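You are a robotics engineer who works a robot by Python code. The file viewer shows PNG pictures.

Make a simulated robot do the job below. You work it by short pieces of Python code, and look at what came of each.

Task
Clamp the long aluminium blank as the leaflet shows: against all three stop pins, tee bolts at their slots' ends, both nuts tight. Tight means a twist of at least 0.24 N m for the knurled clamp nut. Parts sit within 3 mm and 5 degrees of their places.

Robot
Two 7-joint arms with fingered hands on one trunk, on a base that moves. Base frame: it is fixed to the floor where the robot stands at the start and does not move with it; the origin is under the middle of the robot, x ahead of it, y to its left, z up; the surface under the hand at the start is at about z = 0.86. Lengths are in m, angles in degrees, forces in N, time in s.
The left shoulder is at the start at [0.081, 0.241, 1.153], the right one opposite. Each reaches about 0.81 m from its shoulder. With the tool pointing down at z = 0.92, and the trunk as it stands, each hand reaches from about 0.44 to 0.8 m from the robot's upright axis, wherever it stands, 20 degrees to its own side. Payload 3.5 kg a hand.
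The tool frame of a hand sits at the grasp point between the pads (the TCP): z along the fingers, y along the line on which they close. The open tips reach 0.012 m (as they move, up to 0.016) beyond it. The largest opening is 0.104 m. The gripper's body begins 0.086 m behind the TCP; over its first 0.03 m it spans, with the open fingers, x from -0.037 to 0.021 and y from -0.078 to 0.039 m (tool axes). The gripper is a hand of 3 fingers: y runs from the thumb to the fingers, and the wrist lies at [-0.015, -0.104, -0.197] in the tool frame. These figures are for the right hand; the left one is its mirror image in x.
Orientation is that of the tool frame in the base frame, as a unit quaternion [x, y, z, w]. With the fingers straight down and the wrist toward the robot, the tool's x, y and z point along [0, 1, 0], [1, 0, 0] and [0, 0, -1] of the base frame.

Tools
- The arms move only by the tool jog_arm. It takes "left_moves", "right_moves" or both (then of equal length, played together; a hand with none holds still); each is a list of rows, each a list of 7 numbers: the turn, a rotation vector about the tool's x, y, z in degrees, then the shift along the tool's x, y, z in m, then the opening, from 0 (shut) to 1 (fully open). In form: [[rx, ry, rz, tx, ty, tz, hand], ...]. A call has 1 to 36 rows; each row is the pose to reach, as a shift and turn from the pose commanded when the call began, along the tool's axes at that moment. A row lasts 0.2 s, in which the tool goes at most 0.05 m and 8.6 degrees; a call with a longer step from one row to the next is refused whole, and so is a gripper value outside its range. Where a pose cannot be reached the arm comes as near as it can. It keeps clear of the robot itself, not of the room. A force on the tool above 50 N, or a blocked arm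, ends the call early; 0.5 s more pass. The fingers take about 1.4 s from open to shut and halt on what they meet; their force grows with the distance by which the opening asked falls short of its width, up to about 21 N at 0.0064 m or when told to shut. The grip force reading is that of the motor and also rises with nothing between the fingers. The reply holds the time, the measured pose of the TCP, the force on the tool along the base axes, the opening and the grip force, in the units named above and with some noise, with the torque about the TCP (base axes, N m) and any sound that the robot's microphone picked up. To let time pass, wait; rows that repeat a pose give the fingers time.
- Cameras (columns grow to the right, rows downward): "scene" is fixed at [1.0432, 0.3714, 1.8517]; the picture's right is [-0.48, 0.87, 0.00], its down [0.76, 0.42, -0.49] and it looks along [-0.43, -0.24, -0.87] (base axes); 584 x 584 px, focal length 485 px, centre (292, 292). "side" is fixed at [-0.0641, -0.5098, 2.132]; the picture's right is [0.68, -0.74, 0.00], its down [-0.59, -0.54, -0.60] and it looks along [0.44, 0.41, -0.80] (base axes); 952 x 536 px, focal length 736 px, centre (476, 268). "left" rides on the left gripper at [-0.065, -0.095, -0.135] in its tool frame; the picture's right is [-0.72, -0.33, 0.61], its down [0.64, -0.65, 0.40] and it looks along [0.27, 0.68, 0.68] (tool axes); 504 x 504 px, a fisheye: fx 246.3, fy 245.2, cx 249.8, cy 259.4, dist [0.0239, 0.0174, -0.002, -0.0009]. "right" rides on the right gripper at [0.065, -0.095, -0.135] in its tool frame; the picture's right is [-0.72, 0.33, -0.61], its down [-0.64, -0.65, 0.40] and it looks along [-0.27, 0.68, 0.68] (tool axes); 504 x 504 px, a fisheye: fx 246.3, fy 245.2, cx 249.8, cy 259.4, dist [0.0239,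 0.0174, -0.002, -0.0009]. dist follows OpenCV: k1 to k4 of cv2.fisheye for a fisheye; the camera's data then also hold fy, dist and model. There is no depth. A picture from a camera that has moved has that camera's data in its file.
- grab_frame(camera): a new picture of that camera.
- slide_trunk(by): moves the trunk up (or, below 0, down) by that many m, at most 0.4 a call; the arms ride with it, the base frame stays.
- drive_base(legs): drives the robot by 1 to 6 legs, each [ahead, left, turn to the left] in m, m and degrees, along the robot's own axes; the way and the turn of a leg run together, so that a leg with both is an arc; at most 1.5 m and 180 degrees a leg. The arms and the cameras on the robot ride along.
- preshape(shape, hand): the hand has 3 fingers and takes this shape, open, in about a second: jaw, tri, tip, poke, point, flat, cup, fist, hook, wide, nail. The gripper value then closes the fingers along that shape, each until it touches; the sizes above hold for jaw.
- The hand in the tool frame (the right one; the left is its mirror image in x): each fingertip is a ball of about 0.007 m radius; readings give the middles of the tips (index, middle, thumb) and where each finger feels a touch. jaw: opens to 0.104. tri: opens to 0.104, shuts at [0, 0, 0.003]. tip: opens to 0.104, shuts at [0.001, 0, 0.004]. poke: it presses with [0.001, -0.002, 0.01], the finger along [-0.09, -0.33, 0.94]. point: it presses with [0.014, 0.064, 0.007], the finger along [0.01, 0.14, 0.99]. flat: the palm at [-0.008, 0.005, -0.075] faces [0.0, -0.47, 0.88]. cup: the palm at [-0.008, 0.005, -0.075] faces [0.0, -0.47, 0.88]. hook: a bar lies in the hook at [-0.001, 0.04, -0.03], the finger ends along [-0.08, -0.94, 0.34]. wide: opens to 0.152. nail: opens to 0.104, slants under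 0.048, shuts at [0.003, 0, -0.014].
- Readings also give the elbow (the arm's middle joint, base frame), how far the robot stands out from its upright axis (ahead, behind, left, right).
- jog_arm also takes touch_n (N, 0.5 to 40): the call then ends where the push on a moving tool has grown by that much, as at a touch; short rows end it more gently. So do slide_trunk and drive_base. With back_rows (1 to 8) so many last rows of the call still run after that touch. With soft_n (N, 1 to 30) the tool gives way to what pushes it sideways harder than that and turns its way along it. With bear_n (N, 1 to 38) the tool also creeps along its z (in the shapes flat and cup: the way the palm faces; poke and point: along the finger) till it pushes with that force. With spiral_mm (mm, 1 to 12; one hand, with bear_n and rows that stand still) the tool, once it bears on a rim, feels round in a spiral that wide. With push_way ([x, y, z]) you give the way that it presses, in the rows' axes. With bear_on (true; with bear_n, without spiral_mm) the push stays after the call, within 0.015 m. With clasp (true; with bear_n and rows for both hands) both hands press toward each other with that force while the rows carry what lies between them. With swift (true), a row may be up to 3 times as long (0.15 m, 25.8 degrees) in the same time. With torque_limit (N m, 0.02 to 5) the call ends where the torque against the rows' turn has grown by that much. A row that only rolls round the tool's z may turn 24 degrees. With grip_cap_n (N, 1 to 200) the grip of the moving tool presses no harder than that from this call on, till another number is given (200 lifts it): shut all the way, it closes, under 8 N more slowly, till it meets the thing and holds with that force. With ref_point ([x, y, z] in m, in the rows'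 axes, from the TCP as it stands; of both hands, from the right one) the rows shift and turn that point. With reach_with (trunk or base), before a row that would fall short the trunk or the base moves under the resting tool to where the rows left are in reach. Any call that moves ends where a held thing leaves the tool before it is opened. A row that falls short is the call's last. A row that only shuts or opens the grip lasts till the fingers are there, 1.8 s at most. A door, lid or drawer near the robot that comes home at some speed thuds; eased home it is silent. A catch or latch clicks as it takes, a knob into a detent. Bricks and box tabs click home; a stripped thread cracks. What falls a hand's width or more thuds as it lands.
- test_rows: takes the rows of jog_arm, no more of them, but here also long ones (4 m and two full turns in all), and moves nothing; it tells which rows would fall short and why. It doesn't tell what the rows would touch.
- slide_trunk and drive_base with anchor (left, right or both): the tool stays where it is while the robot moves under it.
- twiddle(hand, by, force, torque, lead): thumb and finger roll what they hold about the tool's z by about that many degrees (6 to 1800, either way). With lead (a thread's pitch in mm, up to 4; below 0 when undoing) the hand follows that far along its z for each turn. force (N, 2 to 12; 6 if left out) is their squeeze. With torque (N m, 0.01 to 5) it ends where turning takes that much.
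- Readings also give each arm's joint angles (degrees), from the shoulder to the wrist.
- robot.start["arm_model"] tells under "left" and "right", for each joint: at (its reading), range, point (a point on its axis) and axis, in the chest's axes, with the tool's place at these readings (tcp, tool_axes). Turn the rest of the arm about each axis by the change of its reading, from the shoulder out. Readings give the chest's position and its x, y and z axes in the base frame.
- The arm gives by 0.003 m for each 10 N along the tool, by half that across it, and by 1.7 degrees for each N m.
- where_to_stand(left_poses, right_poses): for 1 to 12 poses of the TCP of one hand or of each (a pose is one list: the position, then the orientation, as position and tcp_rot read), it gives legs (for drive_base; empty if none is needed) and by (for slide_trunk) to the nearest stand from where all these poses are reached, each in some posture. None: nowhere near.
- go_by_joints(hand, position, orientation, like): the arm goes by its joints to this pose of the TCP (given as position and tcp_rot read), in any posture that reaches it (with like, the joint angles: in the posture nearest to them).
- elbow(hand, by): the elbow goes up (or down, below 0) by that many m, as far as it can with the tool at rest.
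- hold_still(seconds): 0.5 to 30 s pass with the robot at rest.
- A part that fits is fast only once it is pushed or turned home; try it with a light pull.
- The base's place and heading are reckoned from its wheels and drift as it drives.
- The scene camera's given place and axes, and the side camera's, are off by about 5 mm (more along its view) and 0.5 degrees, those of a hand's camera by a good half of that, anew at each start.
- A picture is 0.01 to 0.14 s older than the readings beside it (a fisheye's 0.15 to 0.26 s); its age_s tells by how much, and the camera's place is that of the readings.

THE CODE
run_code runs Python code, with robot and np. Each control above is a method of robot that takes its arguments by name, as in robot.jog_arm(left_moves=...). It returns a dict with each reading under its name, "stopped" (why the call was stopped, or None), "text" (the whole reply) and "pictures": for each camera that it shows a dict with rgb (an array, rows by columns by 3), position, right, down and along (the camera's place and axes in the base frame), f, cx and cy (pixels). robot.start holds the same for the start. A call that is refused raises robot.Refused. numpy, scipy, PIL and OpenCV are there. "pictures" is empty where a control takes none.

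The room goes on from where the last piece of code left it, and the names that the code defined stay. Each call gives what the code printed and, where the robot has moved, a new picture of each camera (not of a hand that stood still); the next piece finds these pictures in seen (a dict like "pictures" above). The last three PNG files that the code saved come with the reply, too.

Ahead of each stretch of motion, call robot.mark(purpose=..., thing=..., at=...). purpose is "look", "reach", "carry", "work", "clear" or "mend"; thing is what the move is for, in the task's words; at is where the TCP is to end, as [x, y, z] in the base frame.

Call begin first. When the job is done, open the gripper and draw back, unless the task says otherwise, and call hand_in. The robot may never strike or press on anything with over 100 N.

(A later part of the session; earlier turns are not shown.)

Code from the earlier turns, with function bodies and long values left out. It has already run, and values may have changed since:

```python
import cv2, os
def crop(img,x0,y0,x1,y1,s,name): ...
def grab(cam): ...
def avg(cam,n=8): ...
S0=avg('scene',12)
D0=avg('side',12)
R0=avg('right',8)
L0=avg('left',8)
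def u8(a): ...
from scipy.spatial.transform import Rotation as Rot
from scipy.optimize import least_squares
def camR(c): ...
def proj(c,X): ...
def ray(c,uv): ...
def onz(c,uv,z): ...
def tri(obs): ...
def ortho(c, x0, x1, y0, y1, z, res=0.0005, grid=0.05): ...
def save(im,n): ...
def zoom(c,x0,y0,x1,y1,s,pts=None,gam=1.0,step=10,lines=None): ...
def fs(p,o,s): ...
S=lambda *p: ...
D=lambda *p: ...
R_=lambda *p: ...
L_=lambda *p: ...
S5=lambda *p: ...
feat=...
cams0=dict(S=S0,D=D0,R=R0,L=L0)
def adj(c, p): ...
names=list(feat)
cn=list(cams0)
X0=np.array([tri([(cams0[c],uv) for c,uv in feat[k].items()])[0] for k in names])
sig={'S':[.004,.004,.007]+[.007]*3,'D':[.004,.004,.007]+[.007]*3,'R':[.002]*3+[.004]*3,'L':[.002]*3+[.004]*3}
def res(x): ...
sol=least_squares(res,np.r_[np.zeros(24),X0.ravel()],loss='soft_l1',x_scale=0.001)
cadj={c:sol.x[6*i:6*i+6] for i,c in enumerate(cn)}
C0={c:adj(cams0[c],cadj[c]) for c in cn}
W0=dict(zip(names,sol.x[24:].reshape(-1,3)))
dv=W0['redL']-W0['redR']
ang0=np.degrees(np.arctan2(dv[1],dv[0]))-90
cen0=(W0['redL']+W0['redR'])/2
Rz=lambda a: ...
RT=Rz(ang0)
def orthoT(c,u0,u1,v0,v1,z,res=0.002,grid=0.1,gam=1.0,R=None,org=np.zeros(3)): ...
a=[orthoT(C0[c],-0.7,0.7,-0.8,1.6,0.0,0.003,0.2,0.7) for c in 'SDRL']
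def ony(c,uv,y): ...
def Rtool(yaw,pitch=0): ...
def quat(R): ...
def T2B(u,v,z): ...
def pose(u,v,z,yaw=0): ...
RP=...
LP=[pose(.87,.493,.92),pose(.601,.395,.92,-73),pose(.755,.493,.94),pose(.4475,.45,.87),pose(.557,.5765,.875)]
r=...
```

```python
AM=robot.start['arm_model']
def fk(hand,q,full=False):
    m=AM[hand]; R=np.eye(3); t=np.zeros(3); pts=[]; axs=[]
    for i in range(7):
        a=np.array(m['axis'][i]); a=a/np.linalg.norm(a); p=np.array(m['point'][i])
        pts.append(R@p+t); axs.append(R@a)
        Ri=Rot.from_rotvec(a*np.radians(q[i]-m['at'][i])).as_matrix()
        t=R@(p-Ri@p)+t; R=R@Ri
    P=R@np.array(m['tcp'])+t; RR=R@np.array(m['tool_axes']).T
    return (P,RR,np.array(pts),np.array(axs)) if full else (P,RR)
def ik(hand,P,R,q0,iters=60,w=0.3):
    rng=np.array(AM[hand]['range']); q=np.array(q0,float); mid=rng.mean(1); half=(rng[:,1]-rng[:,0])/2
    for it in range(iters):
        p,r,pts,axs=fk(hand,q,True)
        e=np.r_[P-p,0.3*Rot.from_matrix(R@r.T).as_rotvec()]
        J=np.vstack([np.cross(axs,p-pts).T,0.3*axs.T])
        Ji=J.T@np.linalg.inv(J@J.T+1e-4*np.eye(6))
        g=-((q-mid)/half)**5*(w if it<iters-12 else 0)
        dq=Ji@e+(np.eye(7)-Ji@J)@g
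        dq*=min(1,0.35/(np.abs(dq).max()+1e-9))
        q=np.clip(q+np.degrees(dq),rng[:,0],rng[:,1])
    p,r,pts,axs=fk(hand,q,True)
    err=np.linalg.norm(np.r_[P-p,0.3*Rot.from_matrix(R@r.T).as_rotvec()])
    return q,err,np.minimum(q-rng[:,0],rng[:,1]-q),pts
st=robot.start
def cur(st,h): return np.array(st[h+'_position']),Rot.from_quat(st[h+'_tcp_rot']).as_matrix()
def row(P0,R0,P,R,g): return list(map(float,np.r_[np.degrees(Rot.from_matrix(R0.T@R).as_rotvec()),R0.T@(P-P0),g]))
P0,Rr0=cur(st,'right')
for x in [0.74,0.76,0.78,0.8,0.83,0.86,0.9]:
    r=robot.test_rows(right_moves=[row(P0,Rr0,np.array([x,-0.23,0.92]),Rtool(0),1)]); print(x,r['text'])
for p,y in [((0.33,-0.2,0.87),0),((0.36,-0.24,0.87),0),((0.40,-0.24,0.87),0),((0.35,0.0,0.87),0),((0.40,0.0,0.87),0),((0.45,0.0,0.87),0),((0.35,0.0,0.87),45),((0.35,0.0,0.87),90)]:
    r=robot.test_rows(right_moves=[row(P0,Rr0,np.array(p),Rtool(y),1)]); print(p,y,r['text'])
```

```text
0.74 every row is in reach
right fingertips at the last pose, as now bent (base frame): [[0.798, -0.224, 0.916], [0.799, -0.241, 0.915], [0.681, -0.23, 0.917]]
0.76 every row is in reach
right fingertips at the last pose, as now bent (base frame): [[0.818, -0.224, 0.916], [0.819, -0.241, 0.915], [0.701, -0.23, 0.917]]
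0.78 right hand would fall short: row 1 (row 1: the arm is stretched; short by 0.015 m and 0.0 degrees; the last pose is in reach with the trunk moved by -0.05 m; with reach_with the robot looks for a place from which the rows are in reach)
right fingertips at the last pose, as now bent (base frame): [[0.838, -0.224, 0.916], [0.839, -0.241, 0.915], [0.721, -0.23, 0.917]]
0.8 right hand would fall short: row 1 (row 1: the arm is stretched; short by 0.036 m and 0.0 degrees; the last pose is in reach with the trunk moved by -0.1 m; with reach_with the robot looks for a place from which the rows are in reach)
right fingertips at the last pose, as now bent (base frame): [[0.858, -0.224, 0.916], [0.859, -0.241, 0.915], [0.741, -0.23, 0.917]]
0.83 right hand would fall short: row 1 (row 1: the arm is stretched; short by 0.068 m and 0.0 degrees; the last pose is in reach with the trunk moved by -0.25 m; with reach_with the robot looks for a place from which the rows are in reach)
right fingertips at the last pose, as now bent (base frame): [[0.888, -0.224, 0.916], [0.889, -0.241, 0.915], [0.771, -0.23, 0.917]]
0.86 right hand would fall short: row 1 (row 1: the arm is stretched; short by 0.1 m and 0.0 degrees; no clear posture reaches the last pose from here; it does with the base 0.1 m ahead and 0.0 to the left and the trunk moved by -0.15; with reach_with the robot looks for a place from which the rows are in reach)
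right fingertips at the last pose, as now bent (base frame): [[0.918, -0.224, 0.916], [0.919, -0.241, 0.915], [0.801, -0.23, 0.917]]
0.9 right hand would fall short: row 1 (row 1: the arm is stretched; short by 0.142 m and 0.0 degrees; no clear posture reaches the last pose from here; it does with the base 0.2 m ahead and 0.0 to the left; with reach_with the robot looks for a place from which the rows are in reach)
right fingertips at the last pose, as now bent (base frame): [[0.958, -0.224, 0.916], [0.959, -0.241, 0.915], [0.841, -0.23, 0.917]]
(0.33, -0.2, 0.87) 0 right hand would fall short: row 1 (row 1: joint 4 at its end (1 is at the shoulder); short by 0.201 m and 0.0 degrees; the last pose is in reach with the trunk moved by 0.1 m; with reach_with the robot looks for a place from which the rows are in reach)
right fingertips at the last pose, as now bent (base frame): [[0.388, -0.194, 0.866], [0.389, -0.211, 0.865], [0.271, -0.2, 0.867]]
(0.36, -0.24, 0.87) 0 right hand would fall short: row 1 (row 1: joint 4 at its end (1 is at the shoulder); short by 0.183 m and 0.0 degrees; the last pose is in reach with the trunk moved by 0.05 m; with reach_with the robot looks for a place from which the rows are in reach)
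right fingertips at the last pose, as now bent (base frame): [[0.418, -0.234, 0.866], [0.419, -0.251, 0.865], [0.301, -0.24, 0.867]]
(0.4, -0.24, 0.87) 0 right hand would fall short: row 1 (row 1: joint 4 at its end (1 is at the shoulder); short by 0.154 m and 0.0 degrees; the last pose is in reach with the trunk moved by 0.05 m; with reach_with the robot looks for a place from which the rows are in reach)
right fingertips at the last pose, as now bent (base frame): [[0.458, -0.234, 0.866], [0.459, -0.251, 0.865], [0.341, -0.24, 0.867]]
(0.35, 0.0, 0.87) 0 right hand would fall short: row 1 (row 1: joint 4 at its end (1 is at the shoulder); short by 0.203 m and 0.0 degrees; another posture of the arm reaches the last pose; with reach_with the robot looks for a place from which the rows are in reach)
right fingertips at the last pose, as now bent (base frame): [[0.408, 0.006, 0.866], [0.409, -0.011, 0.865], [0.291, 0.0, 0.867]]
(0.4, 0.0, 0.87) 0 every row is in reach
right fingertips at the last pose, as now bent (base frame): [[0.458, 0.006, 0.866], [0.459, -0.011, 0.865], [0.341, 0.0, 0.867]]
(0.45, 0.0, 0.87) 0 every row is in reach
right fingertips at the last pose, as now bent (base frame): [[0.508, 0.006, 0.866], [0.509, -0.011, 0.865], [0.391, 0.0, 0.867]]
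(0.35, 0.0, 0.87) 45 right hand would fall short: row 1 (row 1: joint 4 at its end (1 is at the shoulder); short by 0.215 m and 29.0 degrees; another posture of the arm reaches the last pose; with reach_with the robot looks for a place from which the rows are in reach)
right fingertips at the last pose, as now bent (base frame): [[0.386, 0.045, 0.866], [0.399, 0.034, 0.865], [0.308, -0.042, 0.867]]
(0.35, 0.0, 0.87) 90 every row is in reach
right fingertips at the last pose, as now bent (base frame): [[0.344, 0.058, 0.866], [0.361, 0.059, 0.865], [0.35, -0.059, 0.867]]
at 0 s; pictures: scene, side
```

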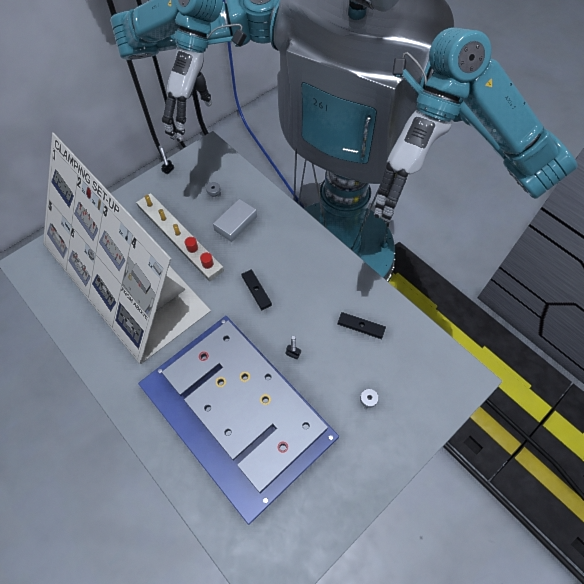

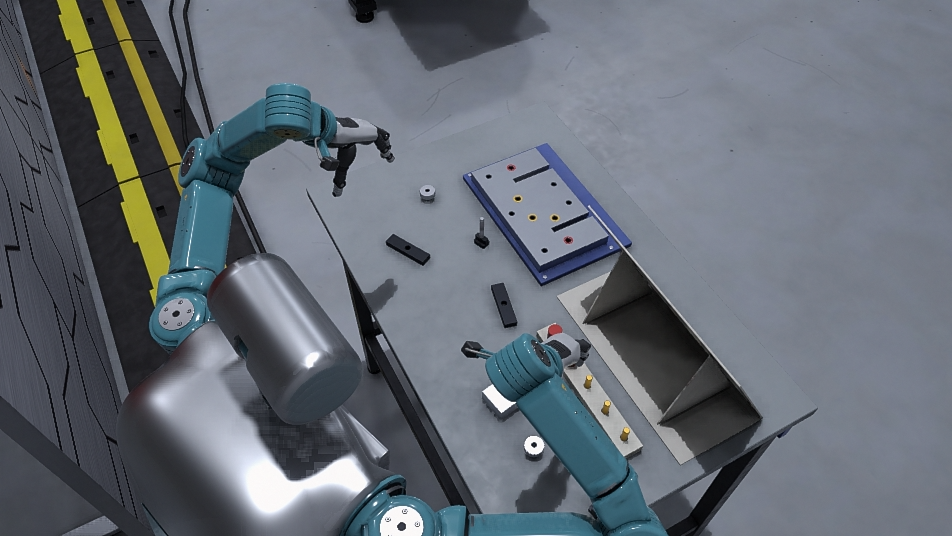

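```python
save(np.hstack([zoom(R0,140,195,260,345,7,gam=0.8),zoom(L0,425,135,504,234,9,gam=0.8)[:, :][:1050] if False else cv2.copyMakeBorder(zoom(L0,425,135,504,215,10,gam=0.8),0,250,0,0,cv2.BORDER_CONSTANT)]),'a.png')
PO=np.array([cen0[0],cen0[1],0])
save(np.vstack([orthoT(C0[c],-0.11,0.16,-0.2,0.2,0.8972,0.0004,0.02,0.8,org=PO) for c in 'SD']),'b.png')
save(np.hstack([zoom(D0,330,240,450,420,5,gam=0.5),zoom(D0,660,400,830,536,5,gam=0.5)[:680].repeat(1,0) if False else cv2.copyMakeBorder(zoom(D0,660,400,830,536,5,gam=0.5),0,220,0,0,cv2.BORDER_CONSTANT)]),'c.png')
```

```text
at 0 s; pictures: a.png, b.png, c.png
```

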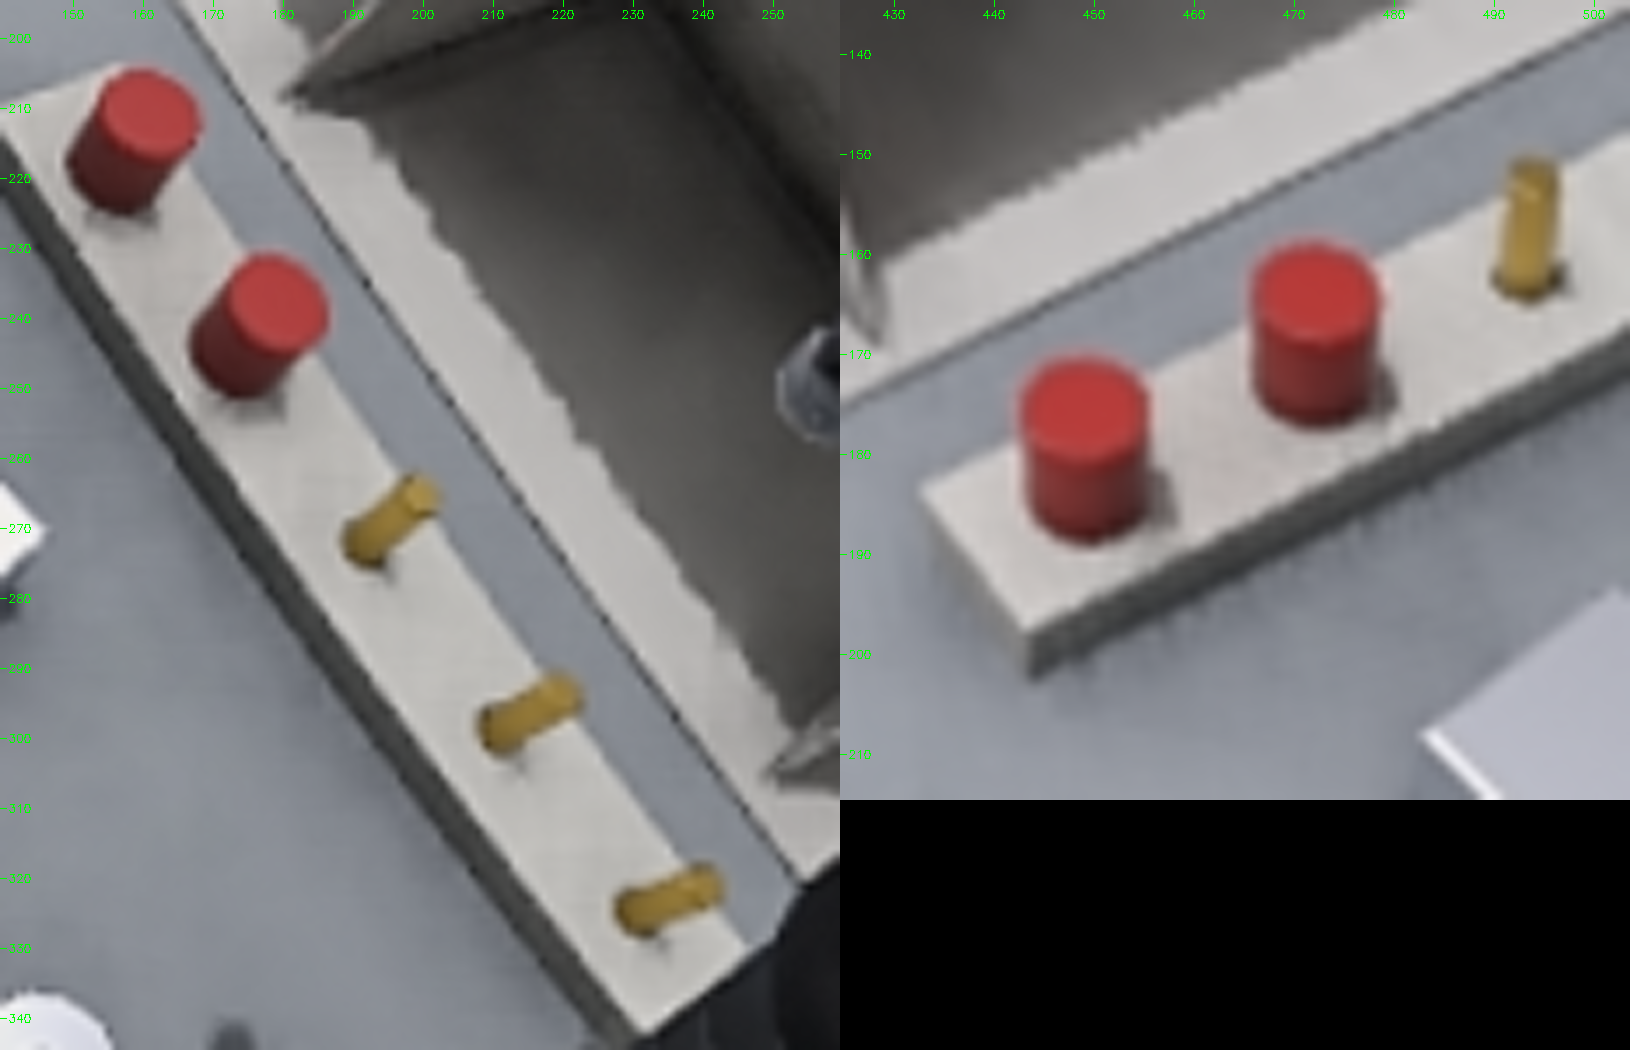

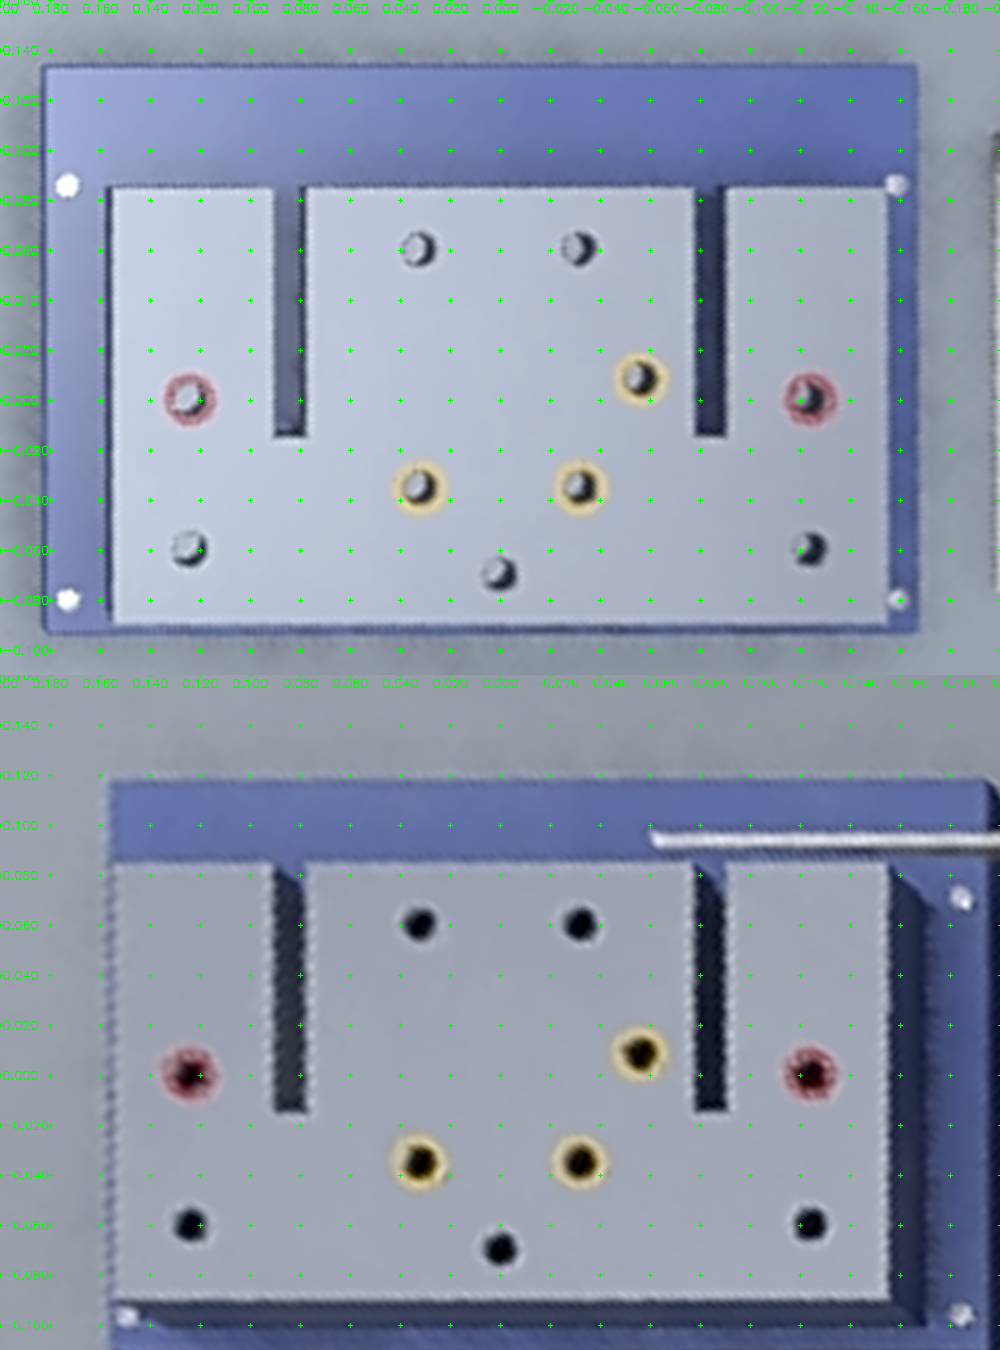

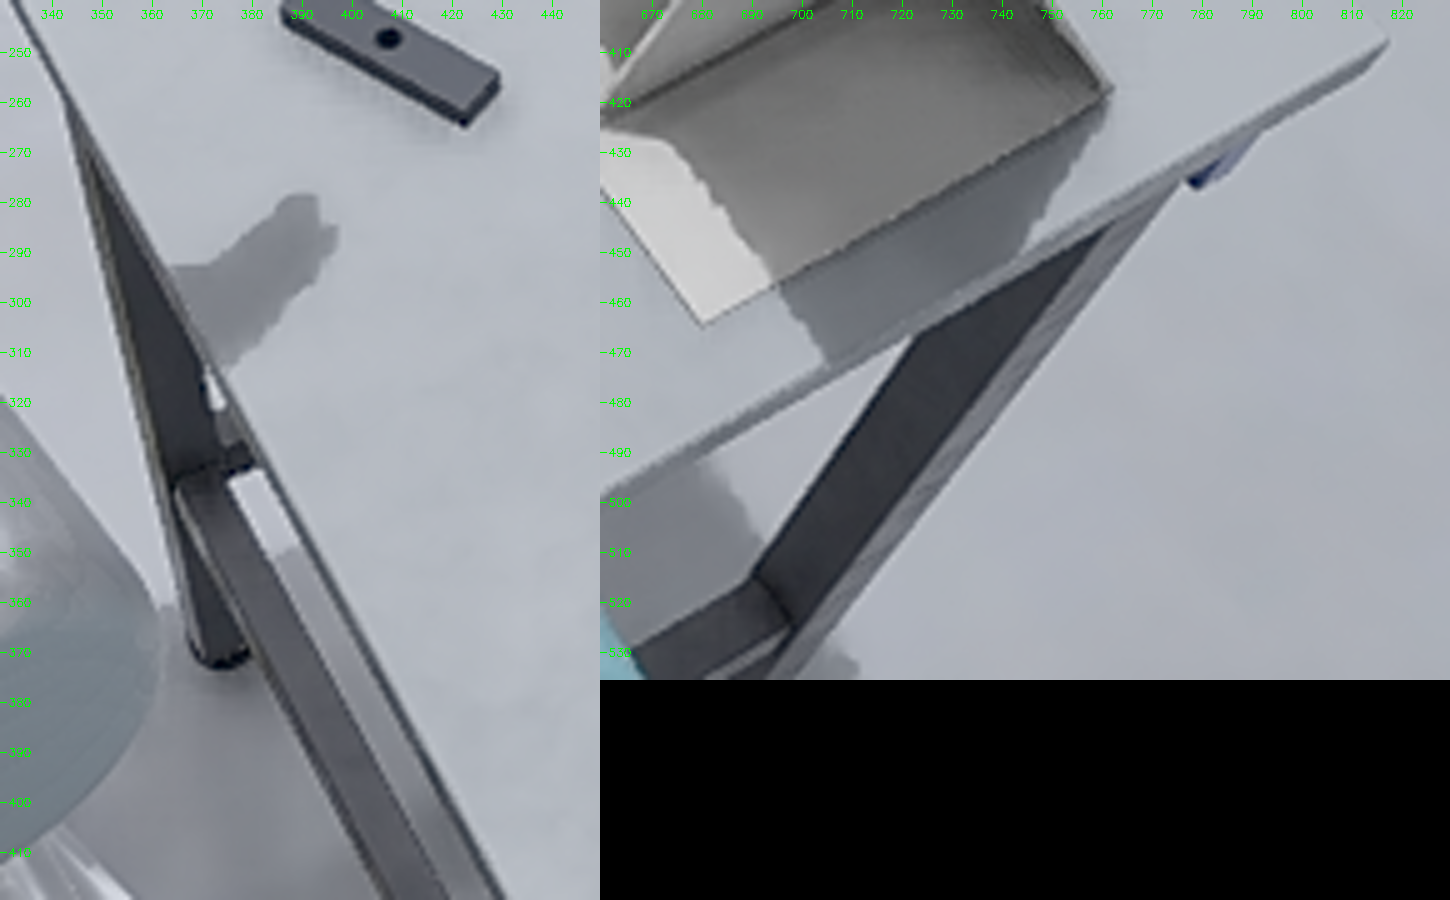

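```python
def TT(X): return RT.T@X
for n,o in dict(
 leafTL=[('S',S5(703,692)),('D',D(657,260)),('R',R_(950,133))],
 leafTR=[('S',S5(113,62)),('D',D(1112,800))],
 leafBL=[('S',S5(553,1215)),('L',L_(640,62))],
 baseNL=[('S',S5(905,953)),('D',D(561,527)),('R',R_(626,524)),('L',L_(805,287))],
 rack1=[('R',(139.0,211.0)),('L',(443.3,197.5)),('S',S5(966,737))],
 rack3=[('R',(231.3,341.8)),('S',S5(603,367))],
 ).items():
    X,e=tri([(C0[c],uv) for c,uv in o]); print(n,TT(X),np.abs(e).max())
f=TT(onz(C0['D'],(369,369),0.01)); print('foot',f, TT(onz(C0['D'],(374,372),0.01)),TT(onz(C0['D'],(379,370),0.01)))
for z in [0.1,0.15,0.2,0.25,0.3]: print(z,TT(onz(C0['D'],(365,337.5),z)),TT(onz(C0['D'],(375,335),z)))
for z in [0.8,0.7]: print(z,TT(onz(C0['D'],(343,262),z)))
a=[orthoT(C0[c],0.39,0.54,-0.12,0.1,0.8845,0.0003,0.02,0.8) for c in 'SR']
b=[orthoT(C0[c],0.40,0.55,0.34,0.56,0.8715,0.0003,0.02,0.7) for c in 'SL']
c_=[orthoT(C0[c],0.49,0.64,0.11,0.33,0.8715,0.0003,0.02,0.7) for c in 'SR']
save(np.vstack([np.hstack(a),np.hstack(b),np.hstack(c_)]),'a.png')
a=[orthoT(C0[c],0.565,0.635,0.36,0.43,0.8825,0.00015,0.01,0.5) for c in 'SDRL']
b=[orthoT(C0[c],0.46,0.53,-0.26,-0.19,0.8825,0.00015,0.01,0.5) for c in 'SR']
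save(np.vstack([np.hstack(a[:3]),np.hstack([a[3]]+[x[:a[0].shape[0],:a[0].shape[1]] for x in b])]),'b.png')
```

```text
leafTL [0.7135 0.1922 1.1211] 0.35
leafTR [ 0.7142 -0.2283  1.1216] 0.05
leafBL [0.8611 0.1934 0.8662] 0.57
baseNL [0.6721 0.1923 0.86  ] 0.52
rack1 [0.5843 0.129  0.8755] 0.55
rack3 [ 0.584  -0.1655  0.8798] 1.09
foot [0.3573 0.6999 0.01  ] [0.3673 0.682  0.01  ] [0.3846 0.6811 0.01  ]
0.1 [0.3807 0.7612 0.1   ] [0.4129 0.7547 0.1   ]
0.15 [0.3738 0.7301 0.15  ] [0.4052 0.7237 0.15  ]
0.2 [0.3669 0.6989 0.2   ] [0.3976 0.6927 0.2   ]
0.25 [0.3601 0.6677 0.25  ] [0.3899 0.6617 0.25  ]
0.3 [0.3532 0.6366 0.3   ] [0.3822 0.6307 0.3   ]
0.8 [0.3193 0.5344 0.8   ]
0.7 [0.3356 0.6124 0.7   ]
at 0 s; pictures: a.png, b.png
```

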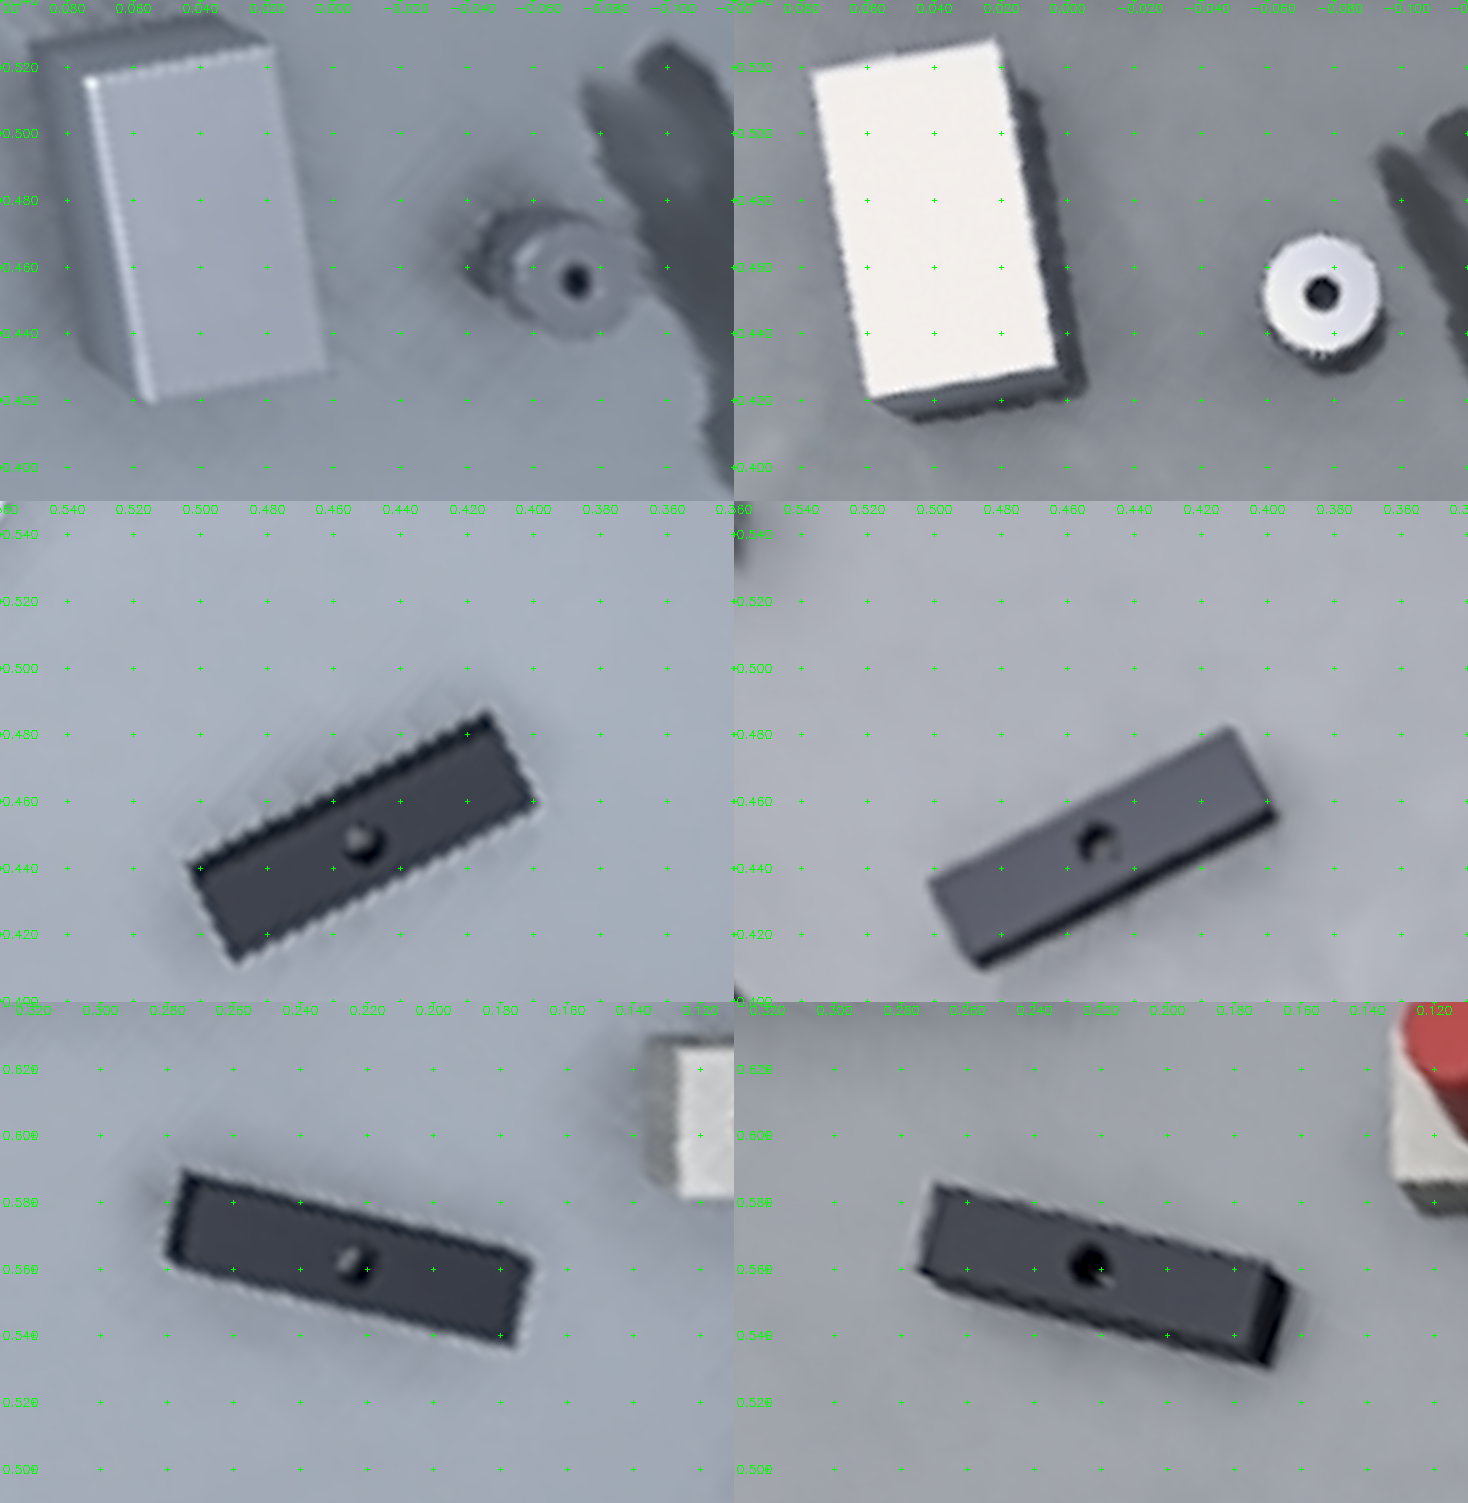

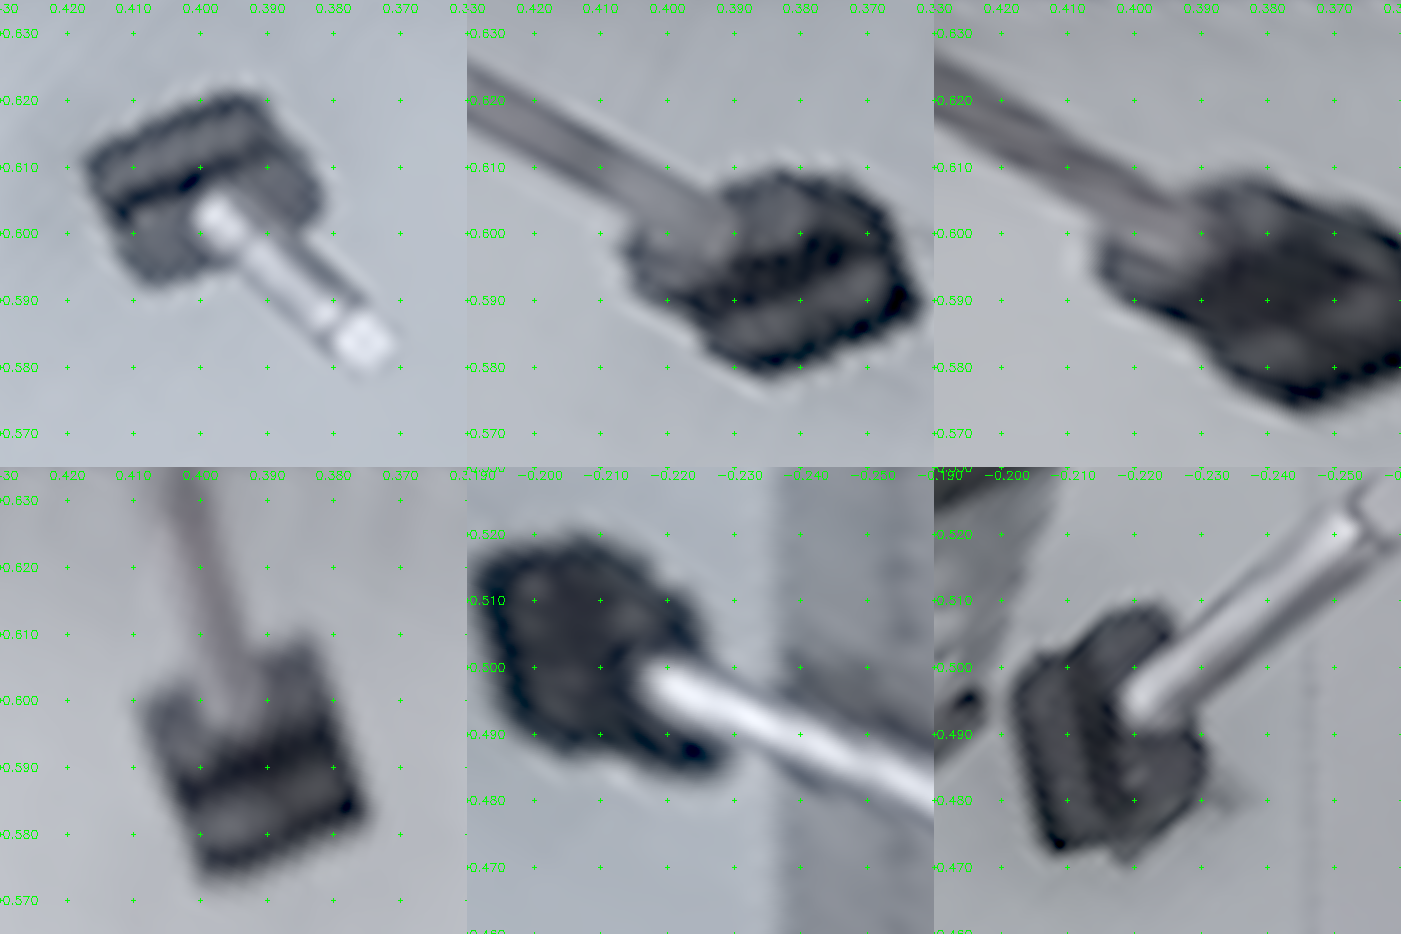

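```python
def sphere(c,X,r,n=40):
    d=X-c['position']; d/=np.linalg.norm(d); a=np.cross(d,[0.3,0.2,1]); a/=np.linalg.norm(a); b=np.cross(d,a)
    t=np.linspace(0,2*np.pi,n); return proj(c,X+r*(np.outer(np.cos(t),a)+np.outer(np.sin(t),b)))
def tipsW(st,h):
    P,R=cur(st,h); return P+np.array(st[h+'_fingertips'])@R.T
tR=tipsW(st,'right'); tL=tipsW(st,'left')
a=zoom(C0['R'],240,225,300,285,9,gam=0.6,lines=[sphere(C0['R'],t,0.007) for t in tR])
b=zoom(C0['R'],185,345,245,405,9,gam=0.6,lines=[sphere(C0['R'],t,0.007) for t in tR])
c=zoom(C0['L'],200,225,260,285,9,gam=0.6,lines=[sphere(C0['L'],t,0.007) for t in tL])
d=zoom(C0['L'],255,345,315,405,9,gam=0.6,lines=[sphere(C0['L'],t,0.007) for t in tL])
e=zoom(C0['S'],160,85,220,145,9,gam=0.6,lines=[sphere(C0['S'],t,0.007) for t in tR])
f=zoom(C0['S'],360,170,420,230,9,gam=0.6,lines=[sphere(C0['S'],t,0.007) for t in tL])
save(np.vstack([np.hstack([a,b,e]),np.hstack([c,d,f])]),'a.png')
CH=np.array(st['chest position']); CR=np.array(st['chest axes']).T
def ikT(hand,stand,u,v,z,yaw,q0):
    u0,v0,ph=stand; Rb=Rz(ph); p=Rb.T@np.array([u-u0,v-v0,z]); R=Rb.T@Rtool(yaw)
    q,err,mg,pts=ik(hand,CR.T@(p-CH),CR.T@R,q0)
    W=(pts@CR.T+CH)@Rb.T+[u0,v0,0]
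    return q,err,mg,W
q0=AM['right']['at']
s1=(0.075,0.455,27)
for n,p in dict(post1=(.605,.1,.895,-30),pin3=(.605,-.14,.9,-30),mid=(.65,.25,.95,-30),redR=(.755,.286,.915,-30),redL=(.755,.534,.915,-30),yC=(.72,.442,.915,-30),boltR=(.496,-.224,.915,-18),entR=(.862,.326,.955,-30),boltL=(.601,.395,.915,98),entL=(.862,.494,.955,-10),boltL2=(.601,.395,.915,-60),entL2=(.862,.494,.955,12)).items():
    q,err,mg,W=ikT('right',s1,*p,q0); print(n,np.round(q),round(err,4),np.round(mg.min()),'elb',W[3].round(3),'d',np.linalg.norm(W[5]-W[1]).round(3))
s2=(0.075,0.455,0)
for h,n,p in [('right','blank',(.474,.04,.875,-80)),('right','blankP',(.755,.41,.915,0)),('right','strapR',(.561,.223,.866,-14)),('right','nutR',(.4536,-.077,.875,-50)),('right','nutRP',(.755,.326,.95,10)),('left','strapL',(.4475,.451,.866,27)),('left','strapLP',(.755,.494,.93,0)),('left','nutL',(.557,.5765,.875,-20))]:
    q,err,mg,W=ikT(h,s2,*p,AM[h]['at']); print(n,np.round(q),round(err,4),np.round(mg.min()),'elb',W[3].round(3),'d',np.linalg.norm(W[5]-W[1]).round(3))
```

```text
post1 [ 59. 117. -77. 131.  44. -58.  97.] 0.0 13.0 elb [ 0.314 -0.011  1.229] d 0.292
pin3 [ 73. 123. -95.  88.  85. -30.  33.] 0.0 24.0 elb [ 0.266 -0.02   1.214] d 0.457
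mid [ 73.  85. -63. 130.  52. -98.  98.] 0.0 14.0 elb [0.437 0.034 1.141] d 0.296
redR [ 83.  69. -76. 103.  46. -90.  91.] 0.0 25.0 elb [0.497 0.096 1.119] d 0.406
redL [ 98.  25. -95.  73.  55. -94. 106.] 0.0 21.0 elb [0.557 0.314 1.142] d 0.5
yC [100.  45. -98.  99.  55. -96. 112.] 0.0 19.0 elb [0.552 0.213 1.15 ] d 0.421
boltR [114. 136. -93.  72.  92. -58. -23.] 0.0 11.0 elb [ 0.188 -0.014  1.104] d 0.503
entR [ 92.  49. -76.  67.  46. -85.  74.] 0.0 30.0 elb [0.546 0.191 1.129] d 0.516
boltL [ 53.  72. -43. 111. 102. -68. -42.] 0.0 33.0 elb [0.466 0.069 1.085] d 0.377
entL [ 92.  27. -71.  52.  43. -79.  61.] 0.0 36.0 elb [0.556 0.304 1.123] d 0.547
boltL2 [ 115.   44. -117.  118.   79. -106.  159.] 0.0 9.0 elb [0.548 0.213 1.202] d 0.347
entL2 [ 88.  32. -64.  57.  49. -70.  37.] 0.0 45.0 elb [0.556 0.274 1.111] d 0.538
blank [  83.   74.  -88.  128.   51. -107.  133.] 0.0 8.0 elb [ 0.261 -0.068  1.121] d 0.306
blankP [ 88.   8. -77.  61.  45. -72.  54.] 0.0 31.0 elb [0.453 0.197 1.098] d 0.529
strapR [ 74.  55. -79. 126.  35. -86.  85.] 0.0 18.0 elb [ 0.333 -0.018  1.072] d 0.314
nutR [ 49. 104. -64. 125.  43. -61.  95.] 0.0 19.0 elb [ 0.136 -0.085  1.196] d 0.321
nutRP [ 89.  23. -71.  71.  54. -70.  37.] 0.0 45.0 elb [0.439 0.119 1.106] d 0.506
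strapL [ 104.   -3. -111.  118.   65. -101.  150.] 0.0 14.0 elb [0.455 0.654 1.166] d 0.349
strapLP [ 91.   8. -78.  61.  47. -72.  55.] 0.0 31.0 elb [0.455 0.709 1.111] d 0.529
nutL [ 74.  45. -77. 123.  41. -74.  58.] 0.0 21.0 elb [0.368 0.889 1.057] d 0.326
at 0 s; pictures: a.png
```

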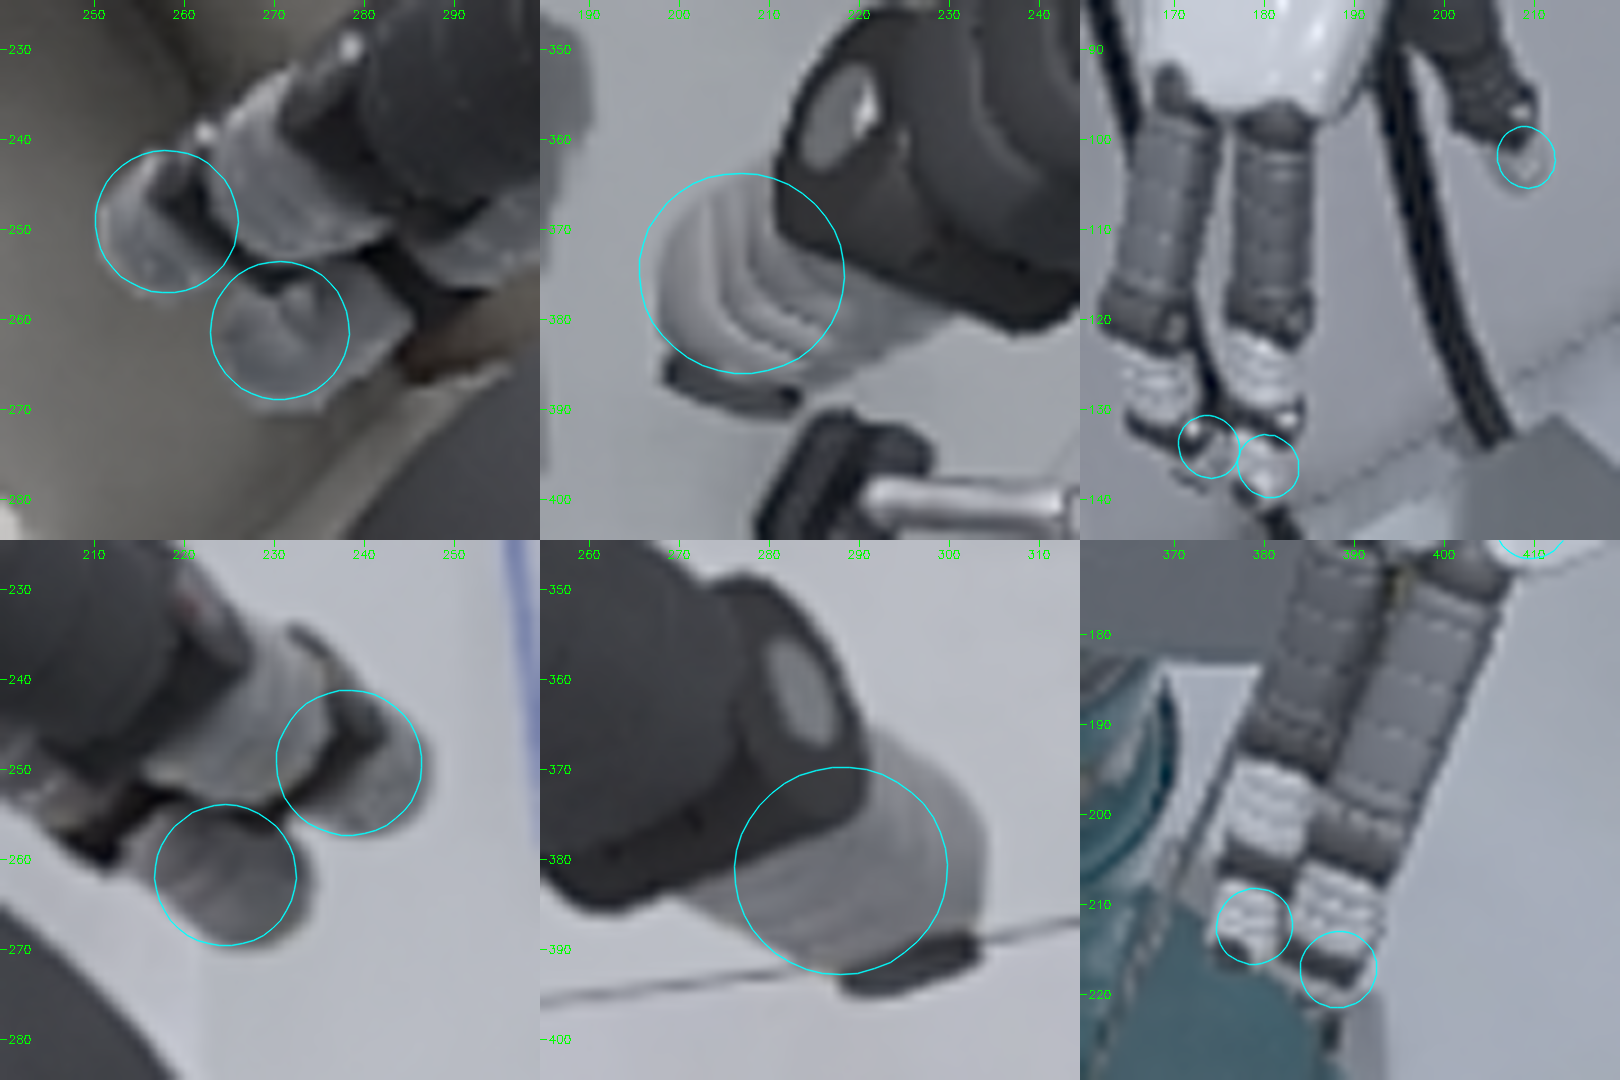

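```python
print([grab('right')['position'] for i in range(3)])
tgt=T2B(0.075,0.455,0); print(tgt)
robot.mark(purpose='reach',thing='red heel post',at=list(map(float,W0['post1'])))
st=robot.drive_base(legs=[[float(tgt[0]),float(tgt[1]),0],[0,0,8.4]])
print(st['text'])
```

```text
[array([ 0.3193, -0.1568,  1.2454]), array([ 0.3193, -0.1568,  1.2454]), array([ 0.3193, -0.1568,  1.2454])]
[0.2166 0.4071 0.    ]
clock: 3.5
left_position: [0.6406, 0.7226, 1.2001]
left_tcp_rot: [0.654, 0.756, 0.0, 0.0]
left_contact_force: [-0.7, -0.6, 0.3]
left_moment: [-0.02, 0.03, 0.02]
left_grip_width: 0.1037
left_grip_force: 0.1
left_shape: jaw
left_fingertips: [[-0.0066, 0.0585, 0.0033], [0.011, 0.0595, 0.0041], [0.0003, -0.0591, 0.0021]]
left_joint angles: [107.7, 49.5, -46.6, 111.7, 79.1, -115.1, 52.6]
left_elbow: [0.4357, 0.8948, 1.2002]
right_position: [0.6598, 0.2443, 1.1119]
right_tcp_rot: [0.655, 0.756, -0.001, 0.0]
right_contact_force: [0.8, 0.6, -0.3]
right_moment: [-0.01, 0.02, -0.01]
right_grip_width: 0.1037
right_grip_force: 0.0
right_shape: jaw
right_fingertips: [[0.0059, 0.0581, 0.0032], [-0.0109, 0.0588, 0.0044], [0.0002, -0.0586, 0.0026]]
right_joint angles: [92.8, 51.2, -42.2, 134.5, 77.7, -115.2, 69.2]
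right_elbow: [0.5662, -0.0159, 1.1463]
trunk travel left (down, up): [-0.25, 0.504]
robot x, y, heading: [0.2128, 0.4045, 8.1]
stands out: [0.542, 0.24, 0.533, 0.537]
chest position: [0.2776, 0.4125, 1.1568]
chest axes: [[0.9751, 0.1407, -0.1713], [-0.1428, 0.9898, 0.0002], [0.1696, 0.0243, 0.9852]]
at 4 s; pictures: scene, right, left, side
```

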